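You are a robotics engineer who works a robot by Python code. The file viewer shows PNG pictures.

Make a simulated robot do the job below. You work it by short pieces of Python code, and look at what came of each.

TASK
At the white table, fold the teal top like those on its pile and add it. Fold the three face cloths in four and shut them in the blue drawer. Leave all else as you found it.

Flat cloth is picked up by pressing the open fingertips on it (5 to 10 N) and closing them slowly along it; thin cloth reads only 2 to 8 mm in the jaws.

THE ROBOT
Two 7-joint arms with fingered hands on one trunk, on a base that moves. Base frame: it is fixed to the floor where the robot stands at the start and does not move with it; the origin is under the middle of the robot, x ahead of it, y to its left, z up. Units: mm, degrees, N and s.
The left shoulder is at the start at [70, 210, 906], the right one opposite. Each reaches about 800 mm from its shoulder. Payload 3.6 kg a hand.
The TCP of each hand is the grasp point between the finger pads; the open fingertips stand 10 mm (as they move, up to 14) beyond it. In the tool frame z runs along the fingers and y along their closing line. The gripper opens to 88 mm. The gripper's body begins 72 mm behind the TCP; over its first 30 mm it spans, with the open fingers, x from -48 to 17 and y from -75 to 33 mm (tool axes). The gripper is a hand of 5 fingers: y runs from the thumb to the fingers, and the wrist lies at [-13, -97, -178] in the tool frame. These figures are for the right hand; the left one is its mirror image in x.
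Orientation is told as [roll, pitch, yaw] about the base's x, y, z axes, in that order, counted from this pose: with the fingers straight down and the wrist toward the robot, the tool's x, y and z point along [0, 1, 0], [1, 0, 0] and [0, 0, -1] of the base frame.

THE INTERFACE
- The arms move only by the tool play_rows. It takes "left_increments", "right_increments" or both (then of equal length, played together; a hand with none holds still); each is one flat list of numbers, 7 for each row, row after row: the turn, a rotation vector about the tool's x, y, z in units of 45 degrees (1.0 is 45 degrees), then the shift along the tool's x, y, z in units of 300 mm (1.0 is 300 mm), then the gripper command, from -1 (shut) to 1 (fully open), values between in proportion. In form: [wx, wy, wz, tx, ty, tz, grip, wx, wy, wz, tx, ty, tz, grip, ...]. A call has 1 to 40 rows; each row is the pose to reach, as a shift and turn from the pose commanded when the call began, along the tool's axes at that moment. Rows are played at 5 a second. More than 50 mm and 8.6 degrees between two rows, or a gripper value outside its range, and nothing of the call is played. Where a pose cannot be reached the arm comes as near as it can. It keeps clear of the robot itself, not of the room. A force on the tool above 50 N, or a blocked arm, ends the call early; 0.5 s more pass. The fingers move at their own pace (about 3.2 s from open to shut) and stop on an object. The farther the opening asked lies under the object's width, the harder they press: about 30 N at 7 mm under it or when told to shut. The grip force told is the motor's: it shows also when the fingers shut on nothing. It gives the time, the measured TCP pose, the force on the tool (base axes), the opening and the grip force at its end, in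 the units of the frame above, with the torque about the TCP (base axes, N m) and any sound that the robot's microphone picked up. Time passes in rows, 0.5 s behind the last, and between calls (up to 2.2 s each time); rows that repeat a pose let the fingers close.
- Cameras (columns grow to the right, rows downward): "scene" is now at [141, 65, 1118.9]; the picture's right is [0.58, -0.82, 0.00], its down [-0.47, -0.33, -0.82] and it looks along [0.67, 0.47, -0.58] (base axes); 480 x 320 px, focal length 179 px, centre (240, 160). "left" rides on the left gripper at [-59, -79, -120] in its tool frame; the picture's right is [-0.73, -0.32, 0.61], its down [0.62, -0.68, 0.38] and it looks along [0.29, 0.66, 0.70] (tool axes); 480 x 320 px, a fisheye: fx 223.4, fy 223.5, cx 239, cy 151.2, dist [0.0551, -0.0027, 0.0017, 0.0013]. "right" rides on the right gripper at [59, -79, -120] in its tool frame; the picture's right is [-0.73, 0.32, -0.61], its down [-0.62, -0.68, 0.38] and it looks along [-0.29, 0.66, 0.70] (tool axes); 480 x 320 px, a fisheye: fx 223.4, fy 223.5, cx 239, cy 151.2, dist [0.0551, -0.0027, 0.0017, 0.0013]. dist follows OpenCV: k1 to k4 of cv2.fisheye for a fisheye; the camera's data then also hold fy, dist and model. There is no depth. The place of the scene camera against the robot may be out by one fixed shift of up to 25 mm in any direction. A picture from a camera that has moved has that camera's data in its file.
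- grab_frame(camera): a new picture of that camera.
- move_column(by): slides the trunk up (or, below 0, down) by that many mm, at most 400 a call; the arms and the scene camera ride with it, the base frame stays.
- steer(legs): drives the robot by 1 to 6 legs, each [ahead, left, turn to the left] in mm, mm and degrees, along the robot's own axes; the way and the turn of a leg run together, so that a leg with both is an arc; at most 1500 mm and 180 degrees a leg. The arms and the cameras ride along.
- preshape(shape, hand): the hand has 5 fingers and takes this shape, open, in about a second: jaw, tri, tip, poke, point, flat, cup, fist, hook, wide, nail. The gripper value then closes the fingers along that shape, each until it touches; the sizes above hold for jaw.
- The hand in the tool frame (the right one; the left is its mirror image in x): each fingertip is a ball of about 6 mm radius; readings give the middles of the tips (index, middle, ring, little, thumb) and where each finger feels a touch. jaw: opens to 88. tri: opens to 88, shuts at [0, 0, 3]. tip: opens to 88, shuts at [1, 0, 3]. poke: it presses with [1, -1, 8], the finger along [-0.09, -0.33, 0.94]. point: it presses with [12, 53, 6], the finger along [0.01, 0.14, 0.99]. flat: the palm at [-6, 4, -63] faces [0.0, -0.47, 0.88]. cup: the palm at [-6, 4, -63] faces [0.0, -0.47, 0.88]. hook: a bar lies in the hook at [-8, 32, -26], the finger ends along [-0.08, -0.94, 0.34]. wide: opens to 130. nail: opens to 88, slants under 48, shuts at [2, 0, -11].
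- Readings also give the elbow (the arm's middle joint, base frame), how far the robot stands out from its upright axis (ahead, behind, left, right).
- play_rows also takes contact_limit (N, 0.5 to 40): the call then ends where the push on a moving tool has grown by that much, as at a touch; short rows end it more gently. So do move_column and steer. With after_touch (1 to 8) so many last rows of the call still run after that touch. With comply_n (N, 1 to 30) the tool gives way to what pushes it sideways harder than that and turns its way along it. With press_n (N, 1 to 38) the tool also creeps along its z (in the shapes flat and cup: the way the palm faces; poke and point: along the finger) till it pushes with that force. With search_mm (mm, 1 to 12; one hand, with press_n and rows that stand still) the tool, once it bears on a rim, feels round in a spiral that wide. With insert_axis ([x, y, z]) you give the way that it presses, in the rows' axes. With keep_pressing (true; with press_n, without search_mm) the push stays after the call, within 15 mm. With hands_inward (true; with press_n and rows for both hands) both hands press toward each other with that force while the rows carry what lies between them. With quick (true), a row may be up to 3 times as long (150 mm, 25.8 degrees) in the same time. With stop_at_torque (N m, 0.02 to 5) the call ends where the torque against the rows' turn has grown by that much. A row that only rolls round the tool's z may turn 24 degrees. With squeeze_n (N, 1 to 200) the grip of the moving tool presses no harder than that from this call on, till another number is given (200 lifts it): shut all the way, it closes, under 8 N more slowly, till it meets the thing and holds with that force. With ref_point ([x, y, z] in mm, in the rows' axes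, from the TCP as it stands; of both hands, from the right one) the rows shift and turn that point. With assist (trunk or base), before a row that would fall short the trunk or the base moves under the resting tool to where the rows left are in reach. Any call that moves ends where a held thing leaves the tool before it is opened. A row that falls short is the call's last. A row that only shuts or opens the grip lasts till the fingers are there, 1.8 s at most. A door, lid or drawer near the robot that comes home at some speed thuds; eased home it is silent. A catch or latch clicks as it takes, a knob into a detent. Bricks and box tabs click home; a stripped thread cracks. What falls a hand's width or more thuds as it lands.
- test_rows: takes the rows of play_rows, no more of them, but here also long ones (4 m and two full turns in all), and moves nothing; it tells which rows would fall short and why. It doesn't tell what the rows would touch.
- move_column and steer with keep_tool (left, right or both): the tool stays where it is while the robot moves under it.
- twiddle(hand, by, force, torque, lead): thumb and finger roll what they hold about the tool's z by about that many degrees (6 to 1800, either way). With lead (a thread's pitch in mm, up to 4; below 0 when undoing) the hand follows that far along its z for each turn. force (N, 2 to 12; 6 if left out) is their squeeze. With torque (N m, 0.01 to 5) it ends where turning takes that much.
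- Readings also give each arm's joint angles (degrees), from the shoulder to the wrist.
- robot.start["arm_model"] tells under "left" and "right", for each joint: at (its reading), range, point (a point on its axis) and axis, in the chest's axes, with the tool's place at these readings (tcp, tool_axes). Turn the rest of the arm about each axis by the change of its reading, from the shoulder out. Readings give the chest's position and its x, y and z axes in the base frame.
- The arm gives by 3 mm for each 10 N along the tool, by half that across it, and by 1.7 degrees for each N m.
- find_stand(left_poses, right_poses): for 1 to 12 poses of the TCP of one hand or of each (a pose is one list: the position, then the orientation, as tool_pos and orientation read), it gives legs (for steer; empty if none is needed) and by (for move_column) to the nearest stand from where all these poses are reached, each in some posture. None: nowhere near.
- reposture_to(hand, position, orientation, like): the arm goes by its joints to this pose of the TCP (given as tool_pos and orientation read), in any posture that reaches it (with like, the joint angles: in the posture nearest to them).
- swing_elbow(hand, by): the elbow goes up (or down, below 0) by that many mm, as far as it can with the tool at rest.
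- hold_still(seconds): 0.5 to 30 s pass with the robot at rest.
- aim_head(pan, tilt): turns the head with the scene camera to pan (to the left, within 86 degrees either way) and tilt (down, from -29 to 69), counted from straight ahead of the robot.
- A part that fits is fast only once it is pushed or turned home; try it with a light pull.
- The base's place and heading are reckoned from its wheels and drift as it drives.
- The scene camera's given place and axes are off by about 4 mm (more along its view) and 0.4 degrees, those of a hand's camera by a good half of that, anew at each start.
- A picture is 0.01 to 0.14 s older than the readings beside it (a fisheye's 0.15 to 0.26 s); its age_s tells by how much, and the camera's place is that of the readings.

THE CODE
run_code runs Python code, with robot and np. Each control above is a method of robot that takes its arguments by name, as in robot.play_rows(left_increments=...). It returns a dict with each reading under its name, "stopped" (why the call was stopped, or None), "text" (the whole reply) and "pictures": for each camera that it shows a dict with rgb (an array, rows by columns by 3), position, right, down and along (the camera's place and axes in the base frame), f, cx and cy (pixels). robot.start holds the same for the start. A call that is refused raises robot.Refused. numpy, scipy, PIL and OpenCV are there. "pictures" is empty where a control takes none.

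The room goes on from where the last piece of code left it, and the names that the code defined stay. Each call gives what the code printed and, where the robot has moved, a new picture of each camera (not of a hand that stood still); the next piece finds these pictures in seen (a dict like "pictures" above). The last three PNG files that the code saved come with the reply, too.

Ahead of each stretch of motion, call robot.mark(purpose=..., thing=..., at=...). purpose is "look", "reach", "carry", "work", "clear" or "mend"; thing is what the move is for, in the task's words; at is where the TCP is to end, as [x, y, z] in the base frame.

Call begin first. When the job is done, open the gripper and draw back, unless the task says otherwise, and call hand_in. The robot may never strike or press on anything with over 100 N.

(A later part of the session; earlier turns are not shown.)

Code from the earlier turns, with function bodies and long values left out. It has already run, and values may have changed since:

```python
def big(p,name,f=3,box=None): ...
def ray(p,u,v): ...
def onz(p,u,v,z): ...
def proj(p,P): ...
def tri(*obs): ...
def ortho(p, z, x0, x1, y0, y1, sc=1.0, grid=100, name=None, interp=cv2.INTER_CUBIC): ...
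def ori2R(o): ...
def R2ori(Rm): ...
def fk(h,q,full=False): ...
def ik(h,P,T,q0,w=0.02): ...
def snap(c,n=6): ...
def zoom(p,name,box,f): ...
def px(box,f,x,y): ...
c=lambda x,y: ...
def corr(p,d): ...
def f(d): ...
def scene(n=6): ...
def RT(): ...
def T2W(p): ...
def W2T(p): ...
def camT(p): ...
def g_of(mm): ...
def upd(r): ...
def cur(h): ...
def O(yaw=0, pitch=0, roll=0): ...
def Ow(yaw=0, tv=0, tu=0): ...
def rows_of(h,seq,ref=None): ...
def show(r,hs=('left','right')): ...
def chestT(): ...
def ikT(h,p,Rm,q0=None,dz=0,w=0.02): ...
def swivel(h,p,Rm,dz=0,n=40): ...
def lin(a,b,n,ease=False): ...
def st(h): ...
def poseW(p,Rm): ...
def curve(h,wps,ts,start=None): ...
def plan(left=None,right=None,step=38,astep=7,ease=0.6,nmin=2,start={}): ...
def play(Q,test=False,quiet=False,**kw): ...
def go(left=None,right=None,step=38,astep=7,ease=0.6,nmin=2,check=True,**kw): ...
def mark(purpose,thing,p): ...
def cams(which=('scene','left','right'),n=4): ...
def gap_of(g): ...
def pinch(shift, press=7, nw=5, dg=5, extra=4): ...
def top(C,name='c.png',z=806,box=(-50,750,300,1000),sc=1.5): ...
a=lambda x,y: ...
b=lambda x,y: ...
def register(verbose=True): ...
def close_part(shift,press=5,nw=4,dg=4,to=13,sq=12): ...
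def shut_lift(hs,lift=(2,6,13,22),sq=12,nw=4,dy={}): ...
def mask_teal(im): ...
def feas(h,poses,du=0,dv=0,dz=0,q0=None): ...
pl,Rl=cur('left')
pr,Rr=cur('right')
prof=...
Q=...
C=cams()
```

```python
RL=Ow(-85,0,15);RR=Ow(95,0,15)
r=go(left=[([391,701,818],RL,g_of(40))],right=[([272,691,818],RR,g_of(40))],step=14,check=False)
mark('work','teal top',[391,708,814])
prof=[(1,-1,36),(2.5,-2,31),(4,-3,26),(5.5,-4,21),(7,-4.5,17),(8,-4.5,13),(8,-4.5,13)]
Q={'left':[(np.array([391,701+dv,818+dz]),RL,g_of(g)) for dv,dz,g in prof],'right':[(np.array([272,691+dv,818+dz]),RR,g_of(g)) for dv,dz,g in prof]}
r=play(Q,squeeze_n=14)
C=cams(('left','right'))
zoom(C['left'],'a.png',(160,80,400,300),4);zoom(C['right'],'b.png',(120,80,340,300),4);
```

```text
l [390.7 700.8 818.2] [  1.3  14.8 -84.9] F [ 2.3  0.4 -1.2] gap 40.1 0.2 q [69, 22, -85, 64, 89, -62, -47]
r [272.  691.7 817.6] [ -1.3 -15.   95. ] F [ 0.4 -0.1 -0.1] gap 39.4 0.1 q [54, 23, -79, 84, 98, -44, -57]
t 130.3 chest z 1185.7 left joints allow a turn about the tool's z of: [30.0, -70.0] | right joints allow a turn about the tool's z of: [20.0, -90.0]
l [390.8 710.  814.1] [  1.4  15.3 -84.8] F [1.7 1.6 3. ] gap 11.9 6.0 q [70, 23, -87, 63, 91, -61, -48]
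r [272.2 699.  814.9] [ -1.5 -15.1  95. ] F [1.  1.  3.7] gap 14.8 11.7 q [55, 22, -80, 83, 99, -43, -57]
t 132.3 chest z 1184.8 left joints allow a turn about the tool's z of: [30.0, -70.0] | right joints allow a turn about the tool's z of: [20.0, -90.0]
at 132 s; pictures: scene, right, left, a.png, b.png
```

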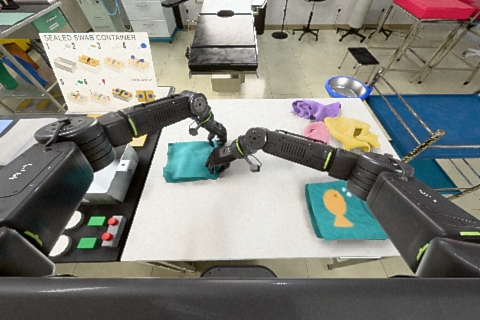

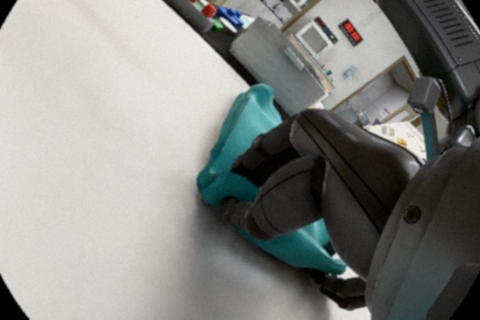

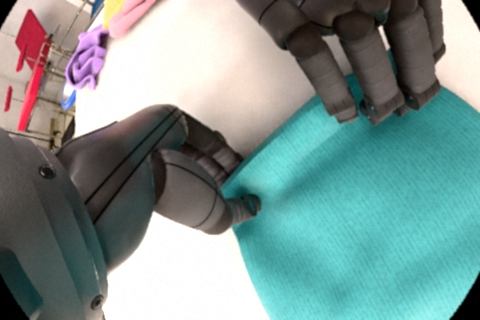

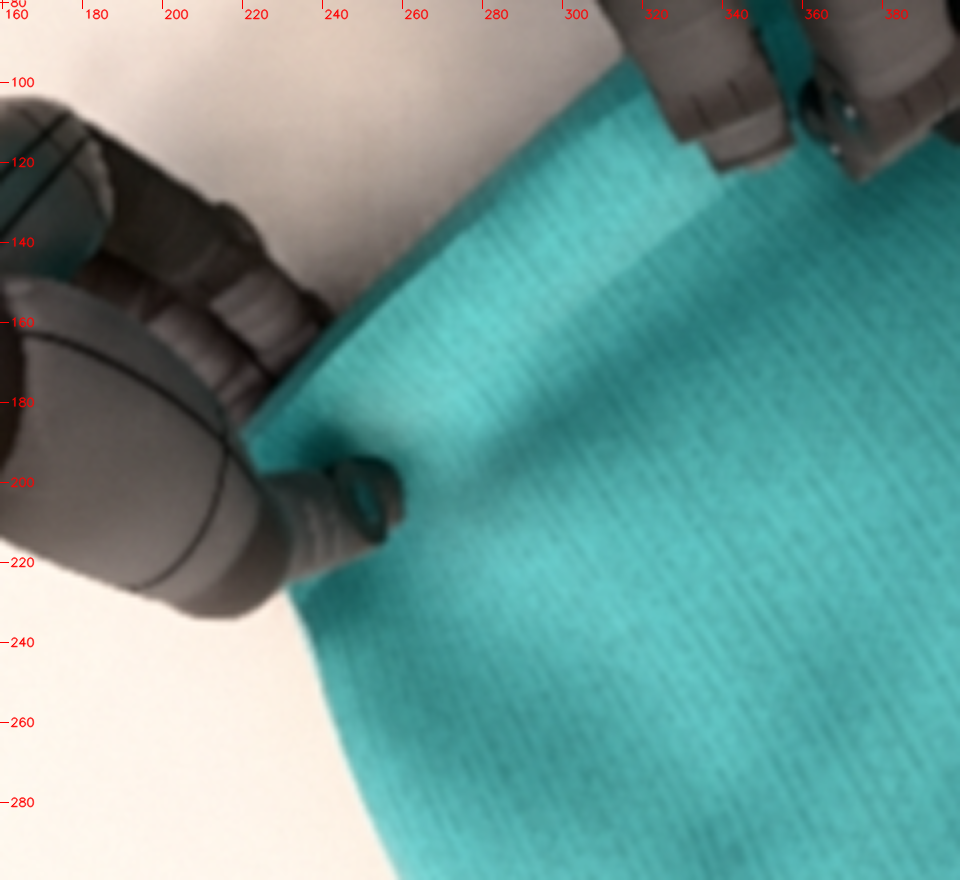

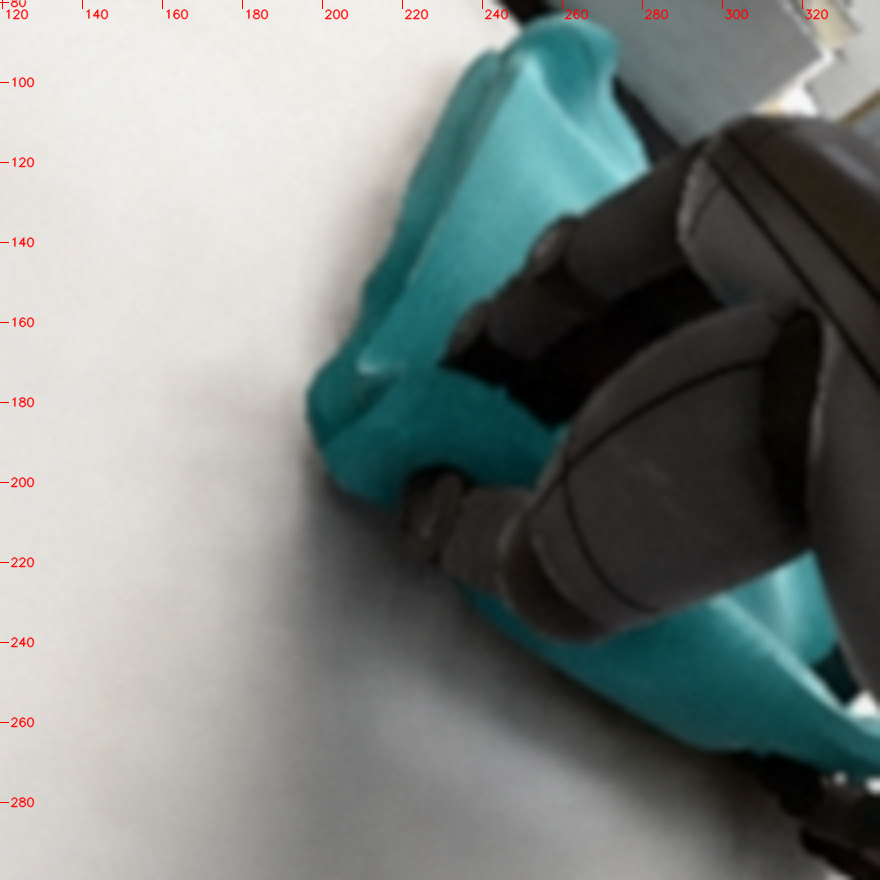

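```python
mark('carry','teal top',[335,560,1085])
r=shut_lift(['left','right'],nw=2,lift=(3,9,18),sq=14)
r=go(left=[([385,715,900],Ow(-86,0,8),-1),([370,705,1010],Ow(-88,0,0),-1),([338,610,1085],Ow(-88,0,0),-1)],
     right=[([265,705,900],Ow(94,0,8),-1),([250,698,1010],Ow(92,0,0),-1),([218,606,1085],Ow(92,0,0),-1)],step=26)
C=cams()
zoom(C['left'],'a.png',(100,0,480,320),3);zoom(C['right'],'b.png',(0,0,380,320),3);zoom(C['scene'],'c.png',(160,40,420,260),5);
```

```text
l [391.  704.7 831. ] [  1.4  15.2 -84.9] F [ 1.1  1.7 -1.6] gap 4.9 14.1 q [71, 24, -87, 66, 91, -62, -46]
r [272.3 694.1 830.5] [ -1.4 -14.9  95. ] F [ 0.7  0.2 -0.8] gap 6.7 14.0 q [56, 23, -80, 86, 98, -44, -54]
t 134.0 chest z 1184.7 left joints allow a turn about the tool's z of: [30.0, -70.0] | right joints allow a turn about the tool's z of: [20.0, -90.0]
[[-5.2, 8.9, 4.3], [9.2, 6.7, 3.3], [23.1, 3.6, -0.3], [35.6, 3.8, -9.4], [-1.4, -8.6, 2.4]]
[[5.6, 8.9, 2.9], [-8.6, 8.4, 2.6], [-24.2, 4.7, 0.9], [-36.3, 3.7, -10.0], [0.3, -8.0, 1.0]]
TEST 13 ['every row is in reach']
l [ 337.5  609.9 1084.5] [  0.2   0.1 -87.8] F [-0.3  0.5 -1.3] gap 4.7 14.1 q [92, 26, -78, 85, 107, -70, -28]
r [ 217.8  605.4 1085.2] [ 0.  -0.2 92.2] F [ 0.7  0.  -0.9] gap 4.1 13.9 q [88, 38, -72, 115, 106, -70, -17]
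t 137.9 chest z 1184.5 left joints allow a turn about the tool's z of: [30.0, -70.0] | right joints allow a turn about the tool's z of: [180.0, -60.0]
at 139 s; pictures: scene, right, left, a.png, b.png, c.png
```

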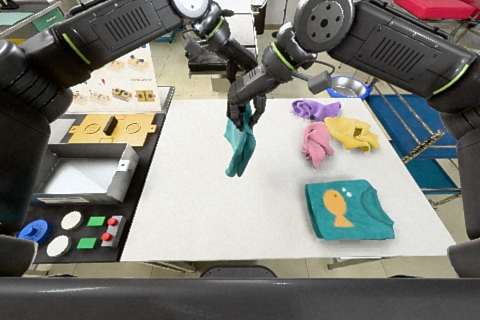

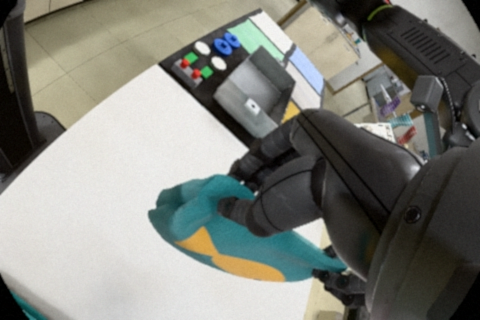

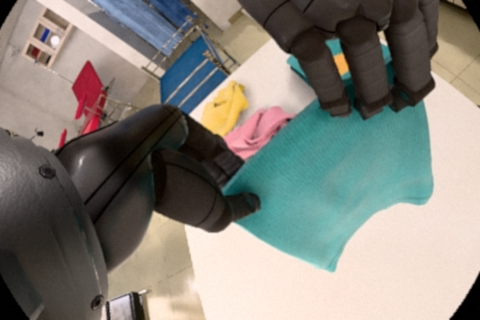

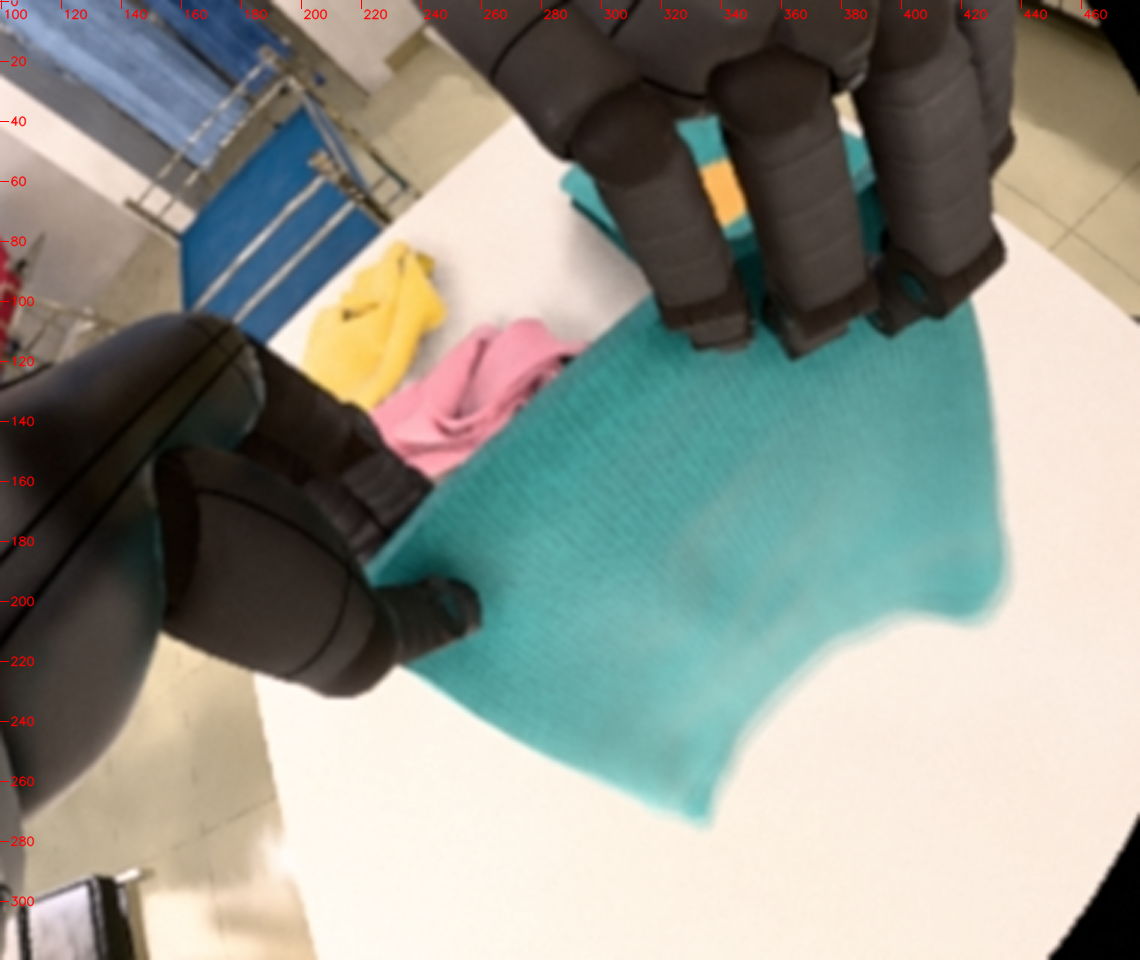

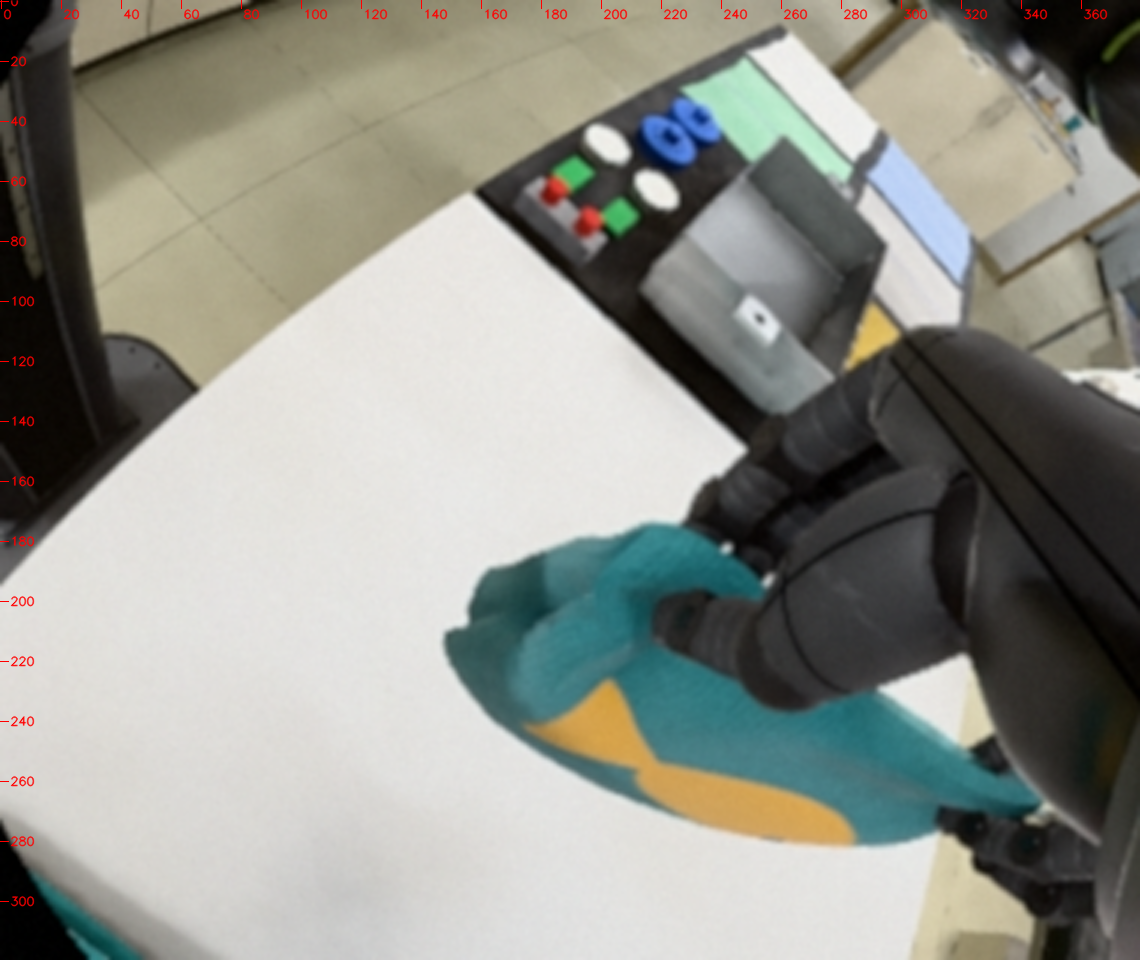

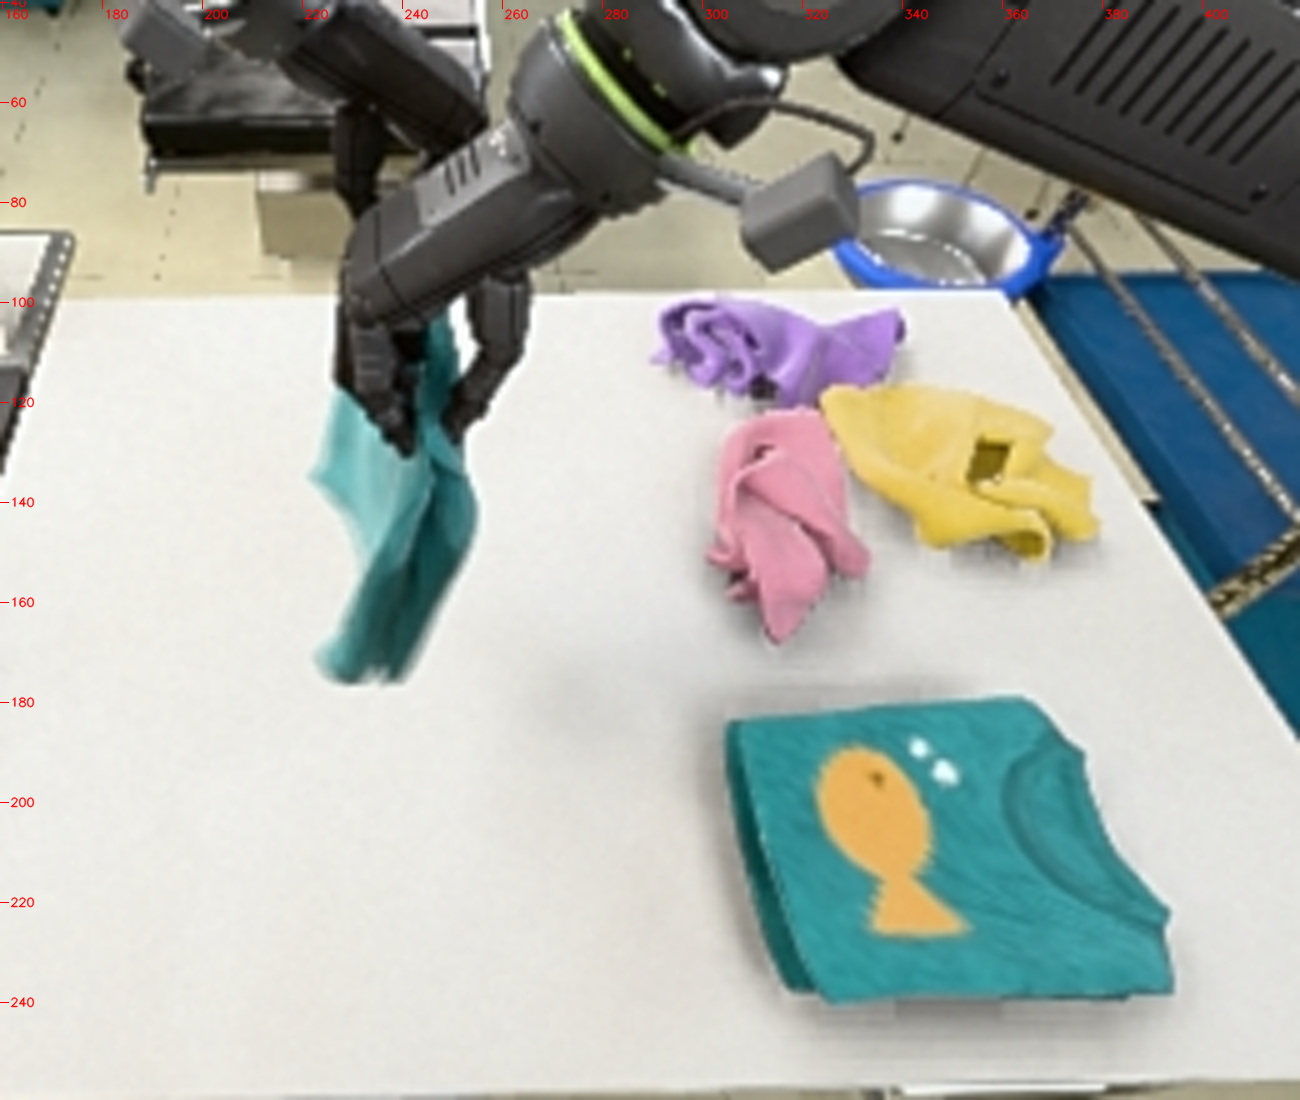

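```python
mark('carry','teal top',[186,262,1085])
r=upd(robot.steer(legs=[[-158,-345,0]]));show(r)
x=register()
C=cams()
ortho(C['scene'],837,-50,450,-50,600,2,grid=50,name='a.png');zoom(C['left'],'b.png',(100,0,480,320),3);zoom(C['scene'],'c.png',(120,40,380,260),5);
```

```text
l [ 172.3  273.5 1084.4] [  0.1   0.  -87.9] F [ 0.1 -0.3 -0.9] gap 4.7 13.8 q [92, 26, -78, 85, 107, -70, -28]
r [  52.7  268.5 1085.3] [ 0.  -0.2 92.2] F [ 0.7 -0.3 -0.8] gap 4.1 13.9 q [88, 38, -72, 115, 106, -70, -17]
t 141.5 chest z 1184.5 
{'front': (34, np.float64(-2.5)), 'back': (24, np.float64(7.1)), 'left': (40, np.float64(8.5)), 'right': (40, np.float64(-4.9))}
shift [3.1 8.1] -0.14
at 143 s; pictures: scene, right, left, a.png, b.png, c.png
```

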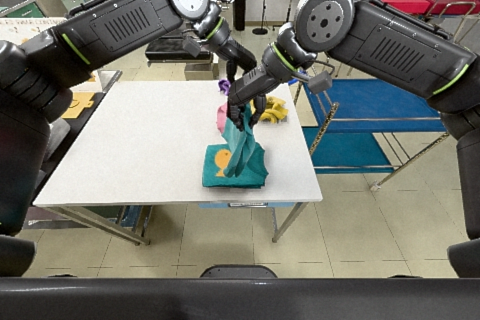

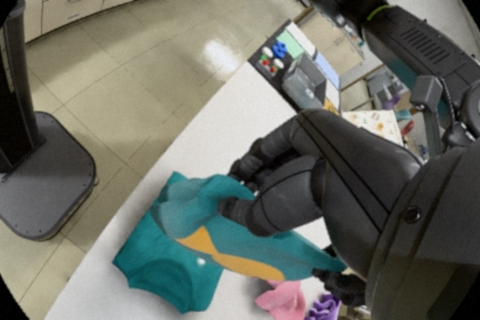

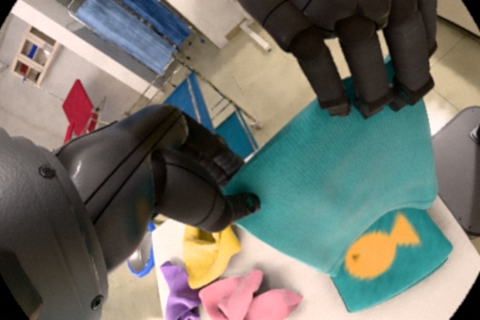

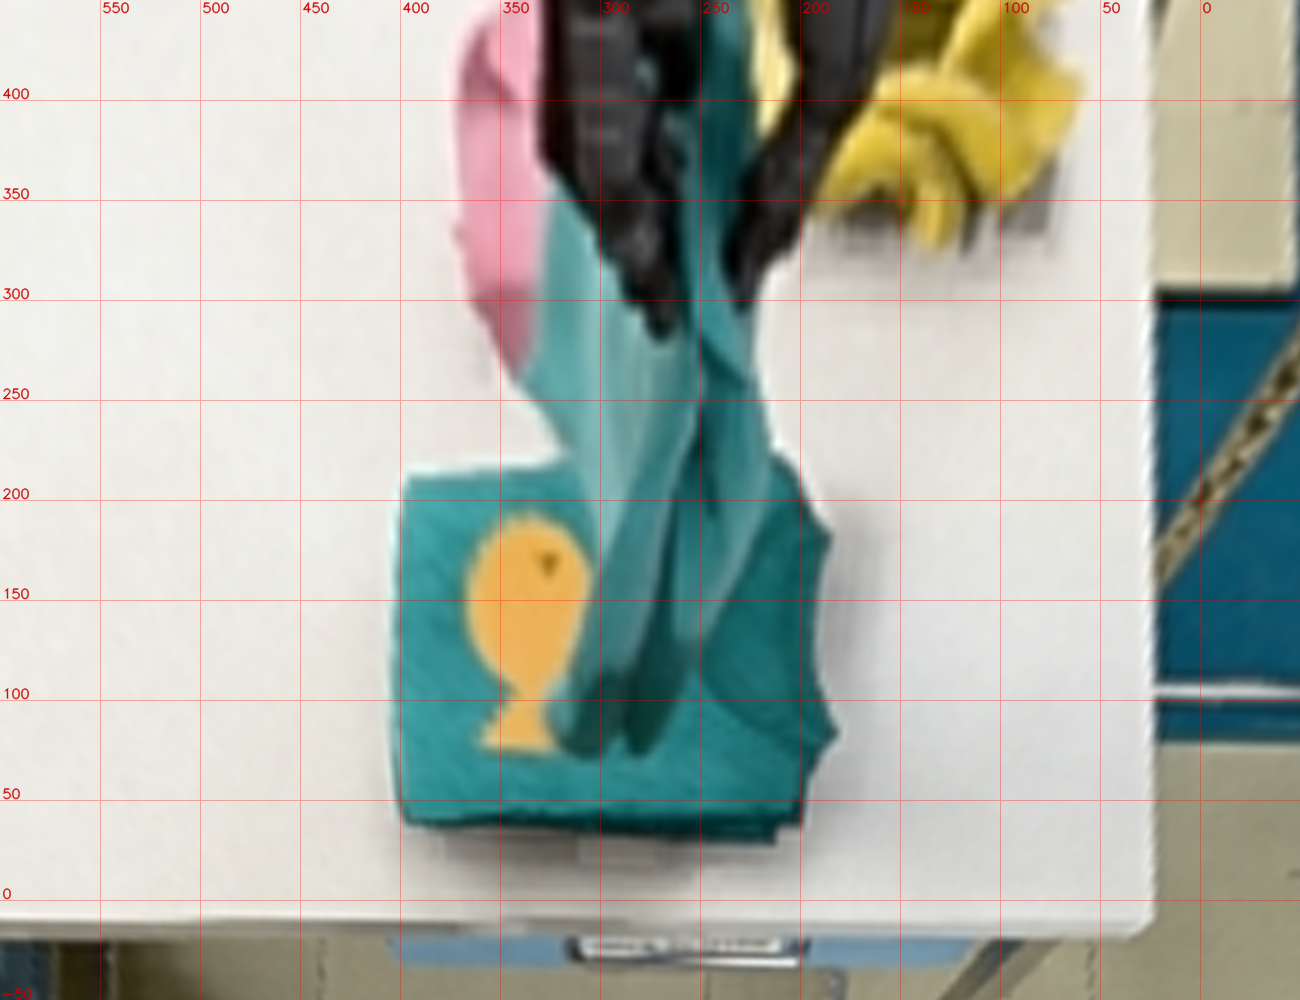

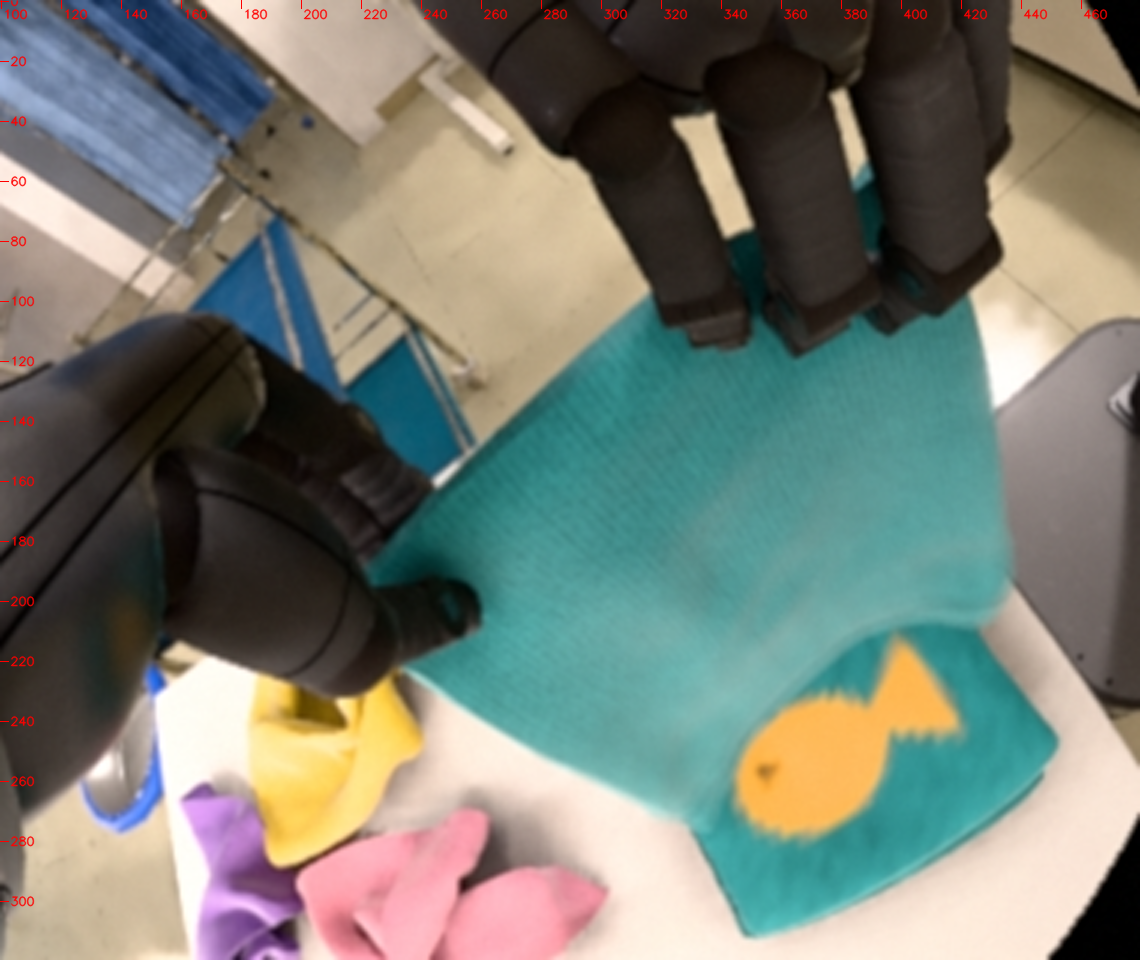

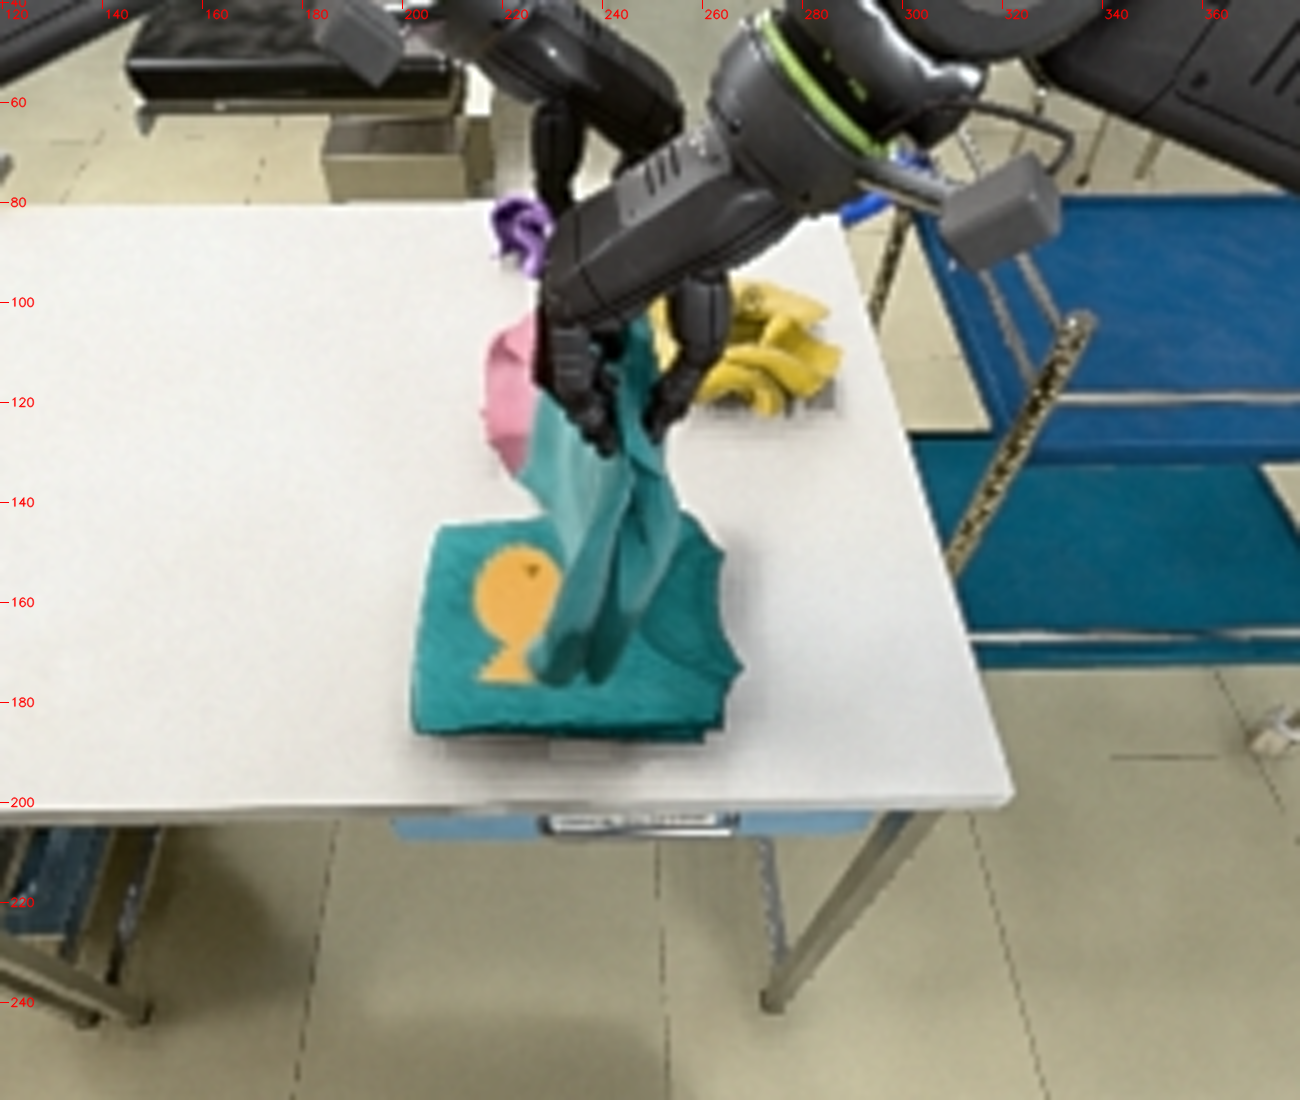

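```python
sc_=lambda x,y:px((120,40),5,x,y); lf=lambda x,y:px((100,0),3,x,y)
print('eye',tri((C['scene'],*sc_(532,570)),(C['left'],*lf(767,771))))
print('tail',tri((C['scene'],*sc_(478,680)),(C['left'],*lf(961,735))))
print('far fold corner',tri((C['scene'],*sc_(441,527)),(C['left'],*lf(750,936))))
print('hem far',tri((C['scene'],*sc_(518,473)),(C['left'],*lf(706,832))))
print('hem near',tri((C['scene'],*sc_(550,683)),(C['left'],*lf(1000,610))))
zoom(C['right'],'a.png',(80,140,360,320),4);
```

```text
eye (array([166.8, 326.5, 839.3]), [0.7, 0.7])
tail (array([ 77.1, 361.5, 836.6]), [1.8, 1.8])
far fold corner (array([213. , 397.6, 834.1]), [1.3, 1.3])
hem far (array([189.4, 336.6, 915.4]), [5.7, 5.7])
hem near (array([ 41.1, 319. , 891. ]), [10.6, 10.6])
at 143 s; pictures: a.png
```

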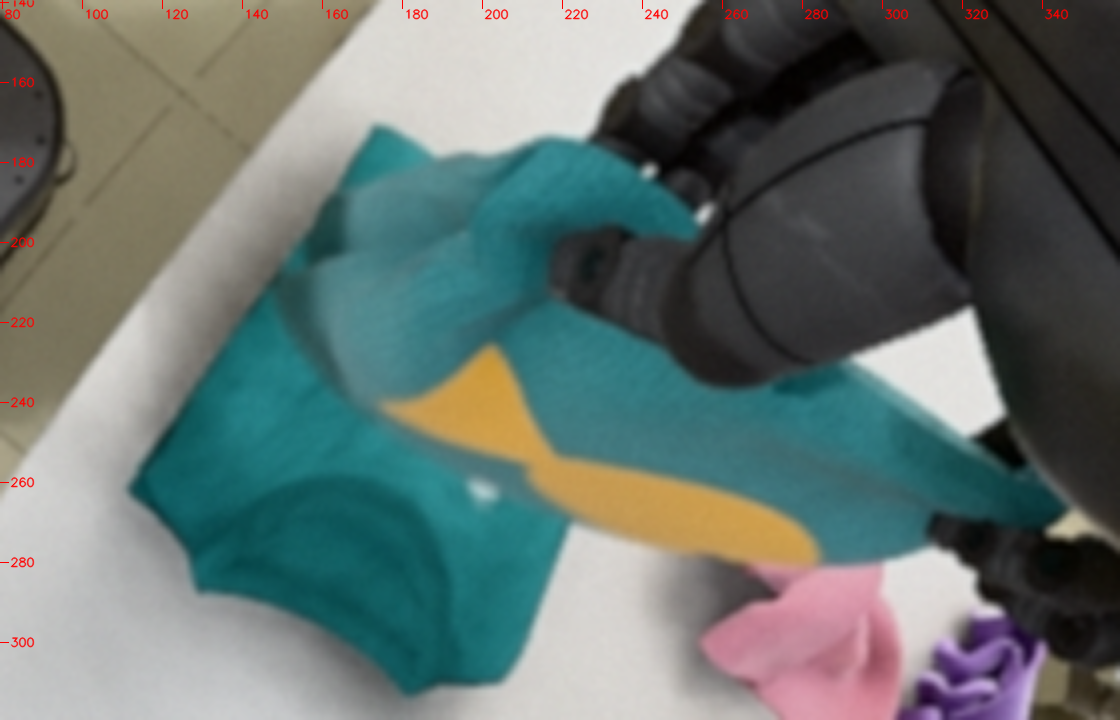

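```python
mark('carry','teal top',[186,388,853])
r=go(left=[([187,168,1050],Ow(-88,0,-20),-1)],right=[([67,164,1050],Ow(92,0,-20),-1)],step=14,ease=1)
C=cams(n=1)
zoom(C['left'],'b.png',(100,0,480,320),3);zoom(C['scene'],'c.png',(160,80,340,220),7);zoom(C['right'],'a.png',(20,80,360,320),3.5);
```

```text
TEST 10 ['every row is in reach']
l [ 187.3  168.1 1049.9] [ -0.6 -20.  -88. ] F [-2.2 -0.6  0.2] gap 4.5 14.8 q [80, 16, -74, 77, 108, -51, -36]
r [  67.1  164.5 1049.5] [ 1.  19.7 92.2] F [ 0.2  0.5 -0.4] gap 4.0 13.8 q [112, 45, -104, 114, 113, -71, -28]
t 146.4 chest z 1185.4 left joints allow a turn about the tool's z of: [40.0, -70.0] | right joints allow a turn about the tool's z of: [160.0, -50.0]
at 147 s; pictures: scene, right, left, b.png, c.png, a.png
```

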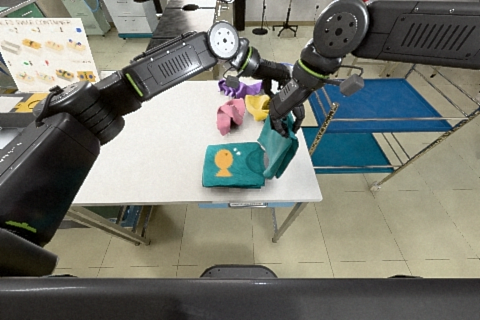

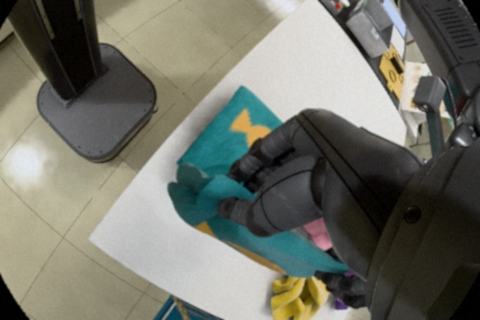

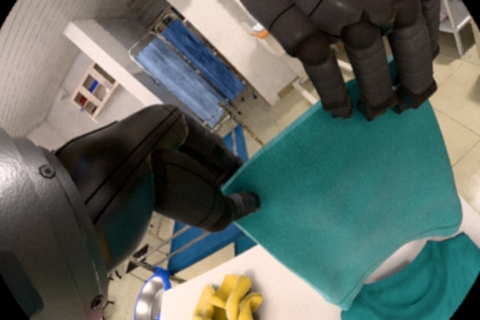

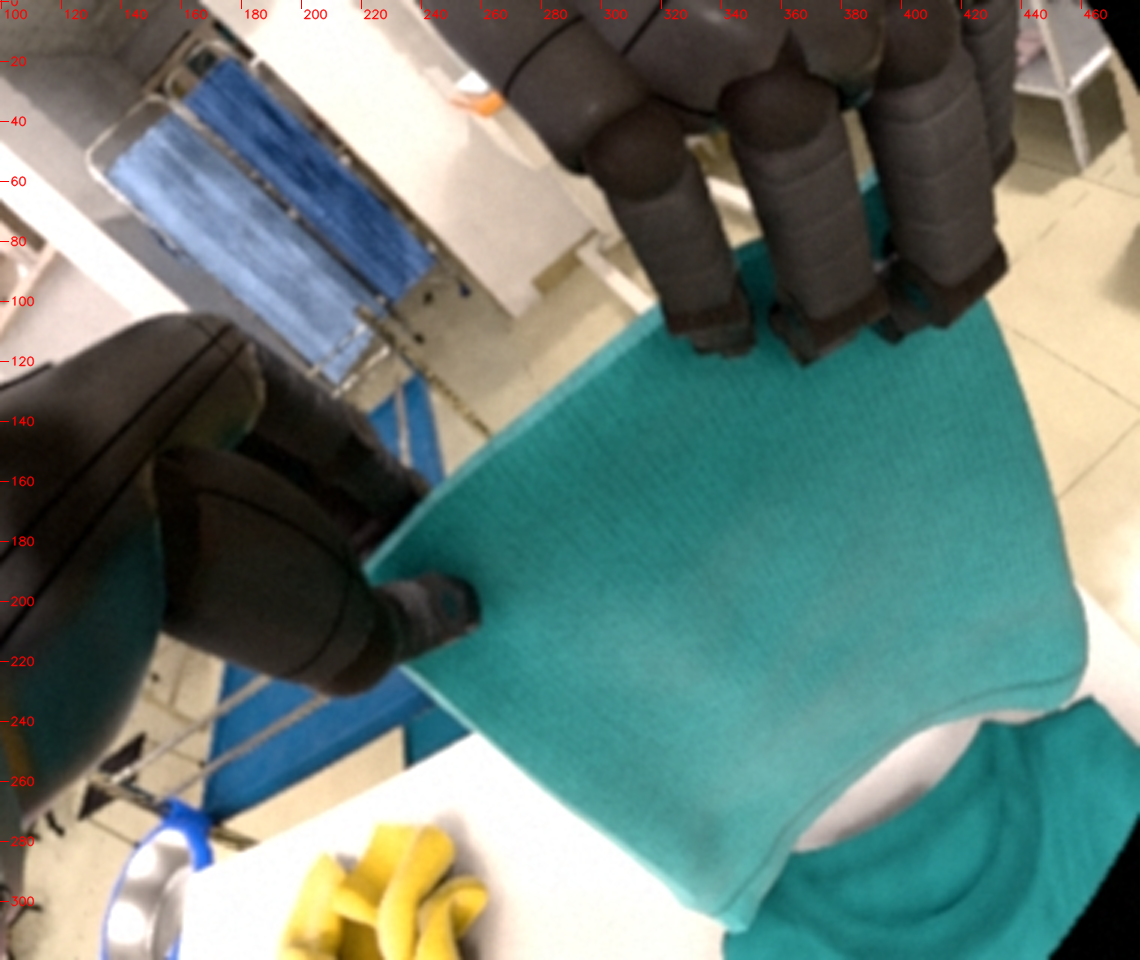

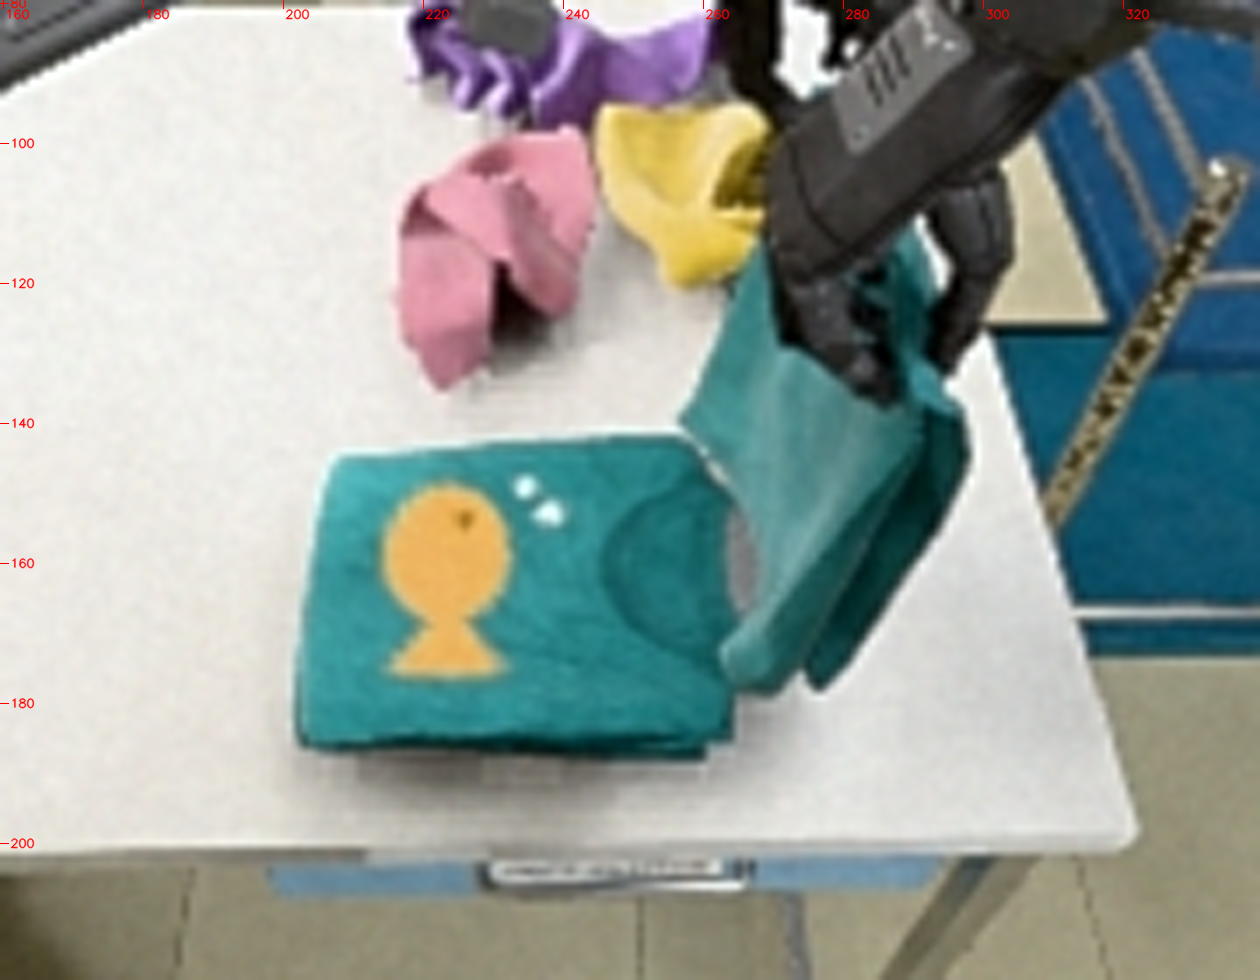

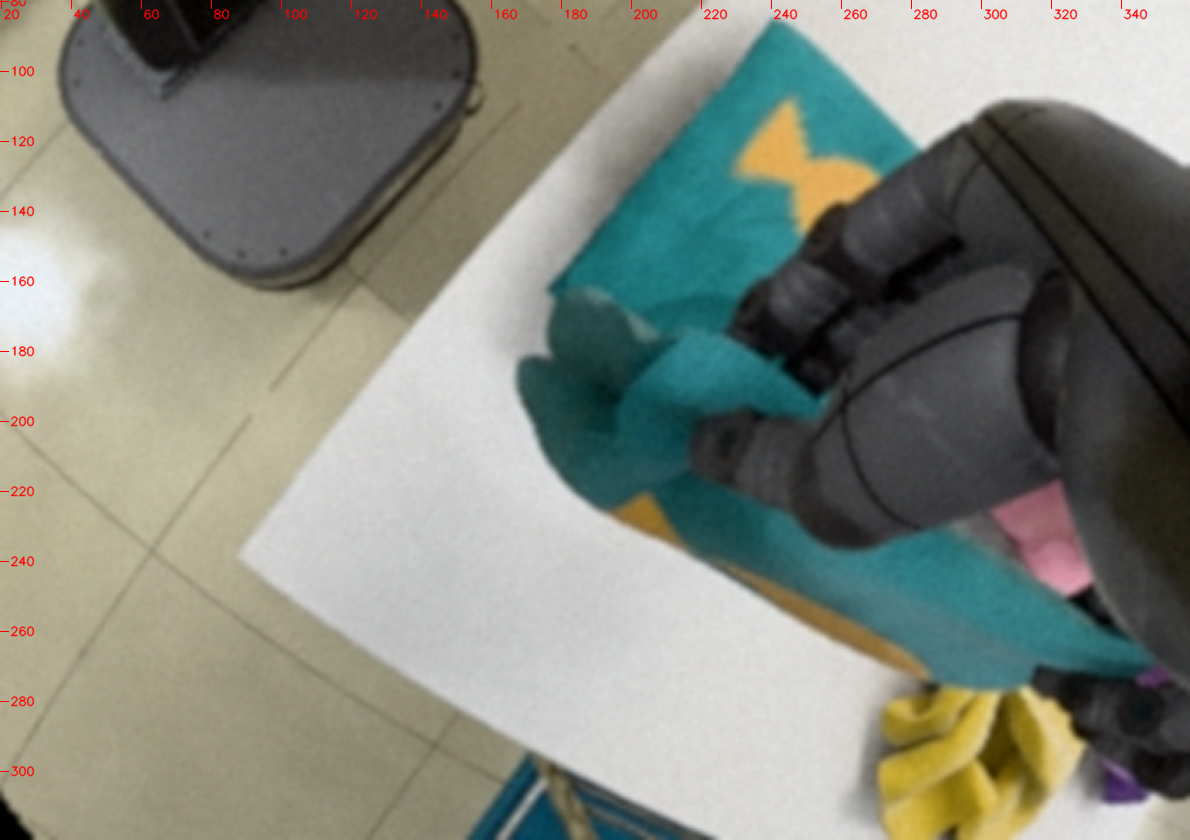

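```python
arc=[(166,1033,-20),(205,1024,-22),(268,1008,-25),(326,966,-28),(369,908,-30),(387,858,-30)]
Q=plan(left=[([187,v+2,z],Ow(-88,0,t),-1) for v,z,t in arc],right=[([67,v-2,z],Ow(92,0,t),-1) for v,z,t in arc],step=20)
if play(Q,test=True): r=play(Q)
C=cams(n=2)
zoom(C['left'],'b.png',(100,0,480,320),3);zoom(C['scene'],'c.png',(160,80,340,220),7);zoom(C['right'],'a.png',(20,80,360,320),3.5);
```

```text
TEST 17 ['every row is in reach']
l [185.6 390.9 859.2] [ -1.1 -30.  -87.6] F [-2.9 -1.3  5.5] gap 4.1 14.4 q [48, 39, -59, 71, 128, -60, -86]
r [ 67.1 386.8 858.9] [ 1.  30.4 92.1] F [-0.6  1.1  3.5] gap 1.4 14.2 q [84, -3, -106, 81, 89, -67, -9]
t 150.7 chest z 1184.5 left joints allow a turn about the tool's z of: [30.0, -40.0] | right joints allow a turn about the tool's z of: [80.0, -40.0]
at 151 s; pictures: scene, right, left, b.png, c.png, a.png
```

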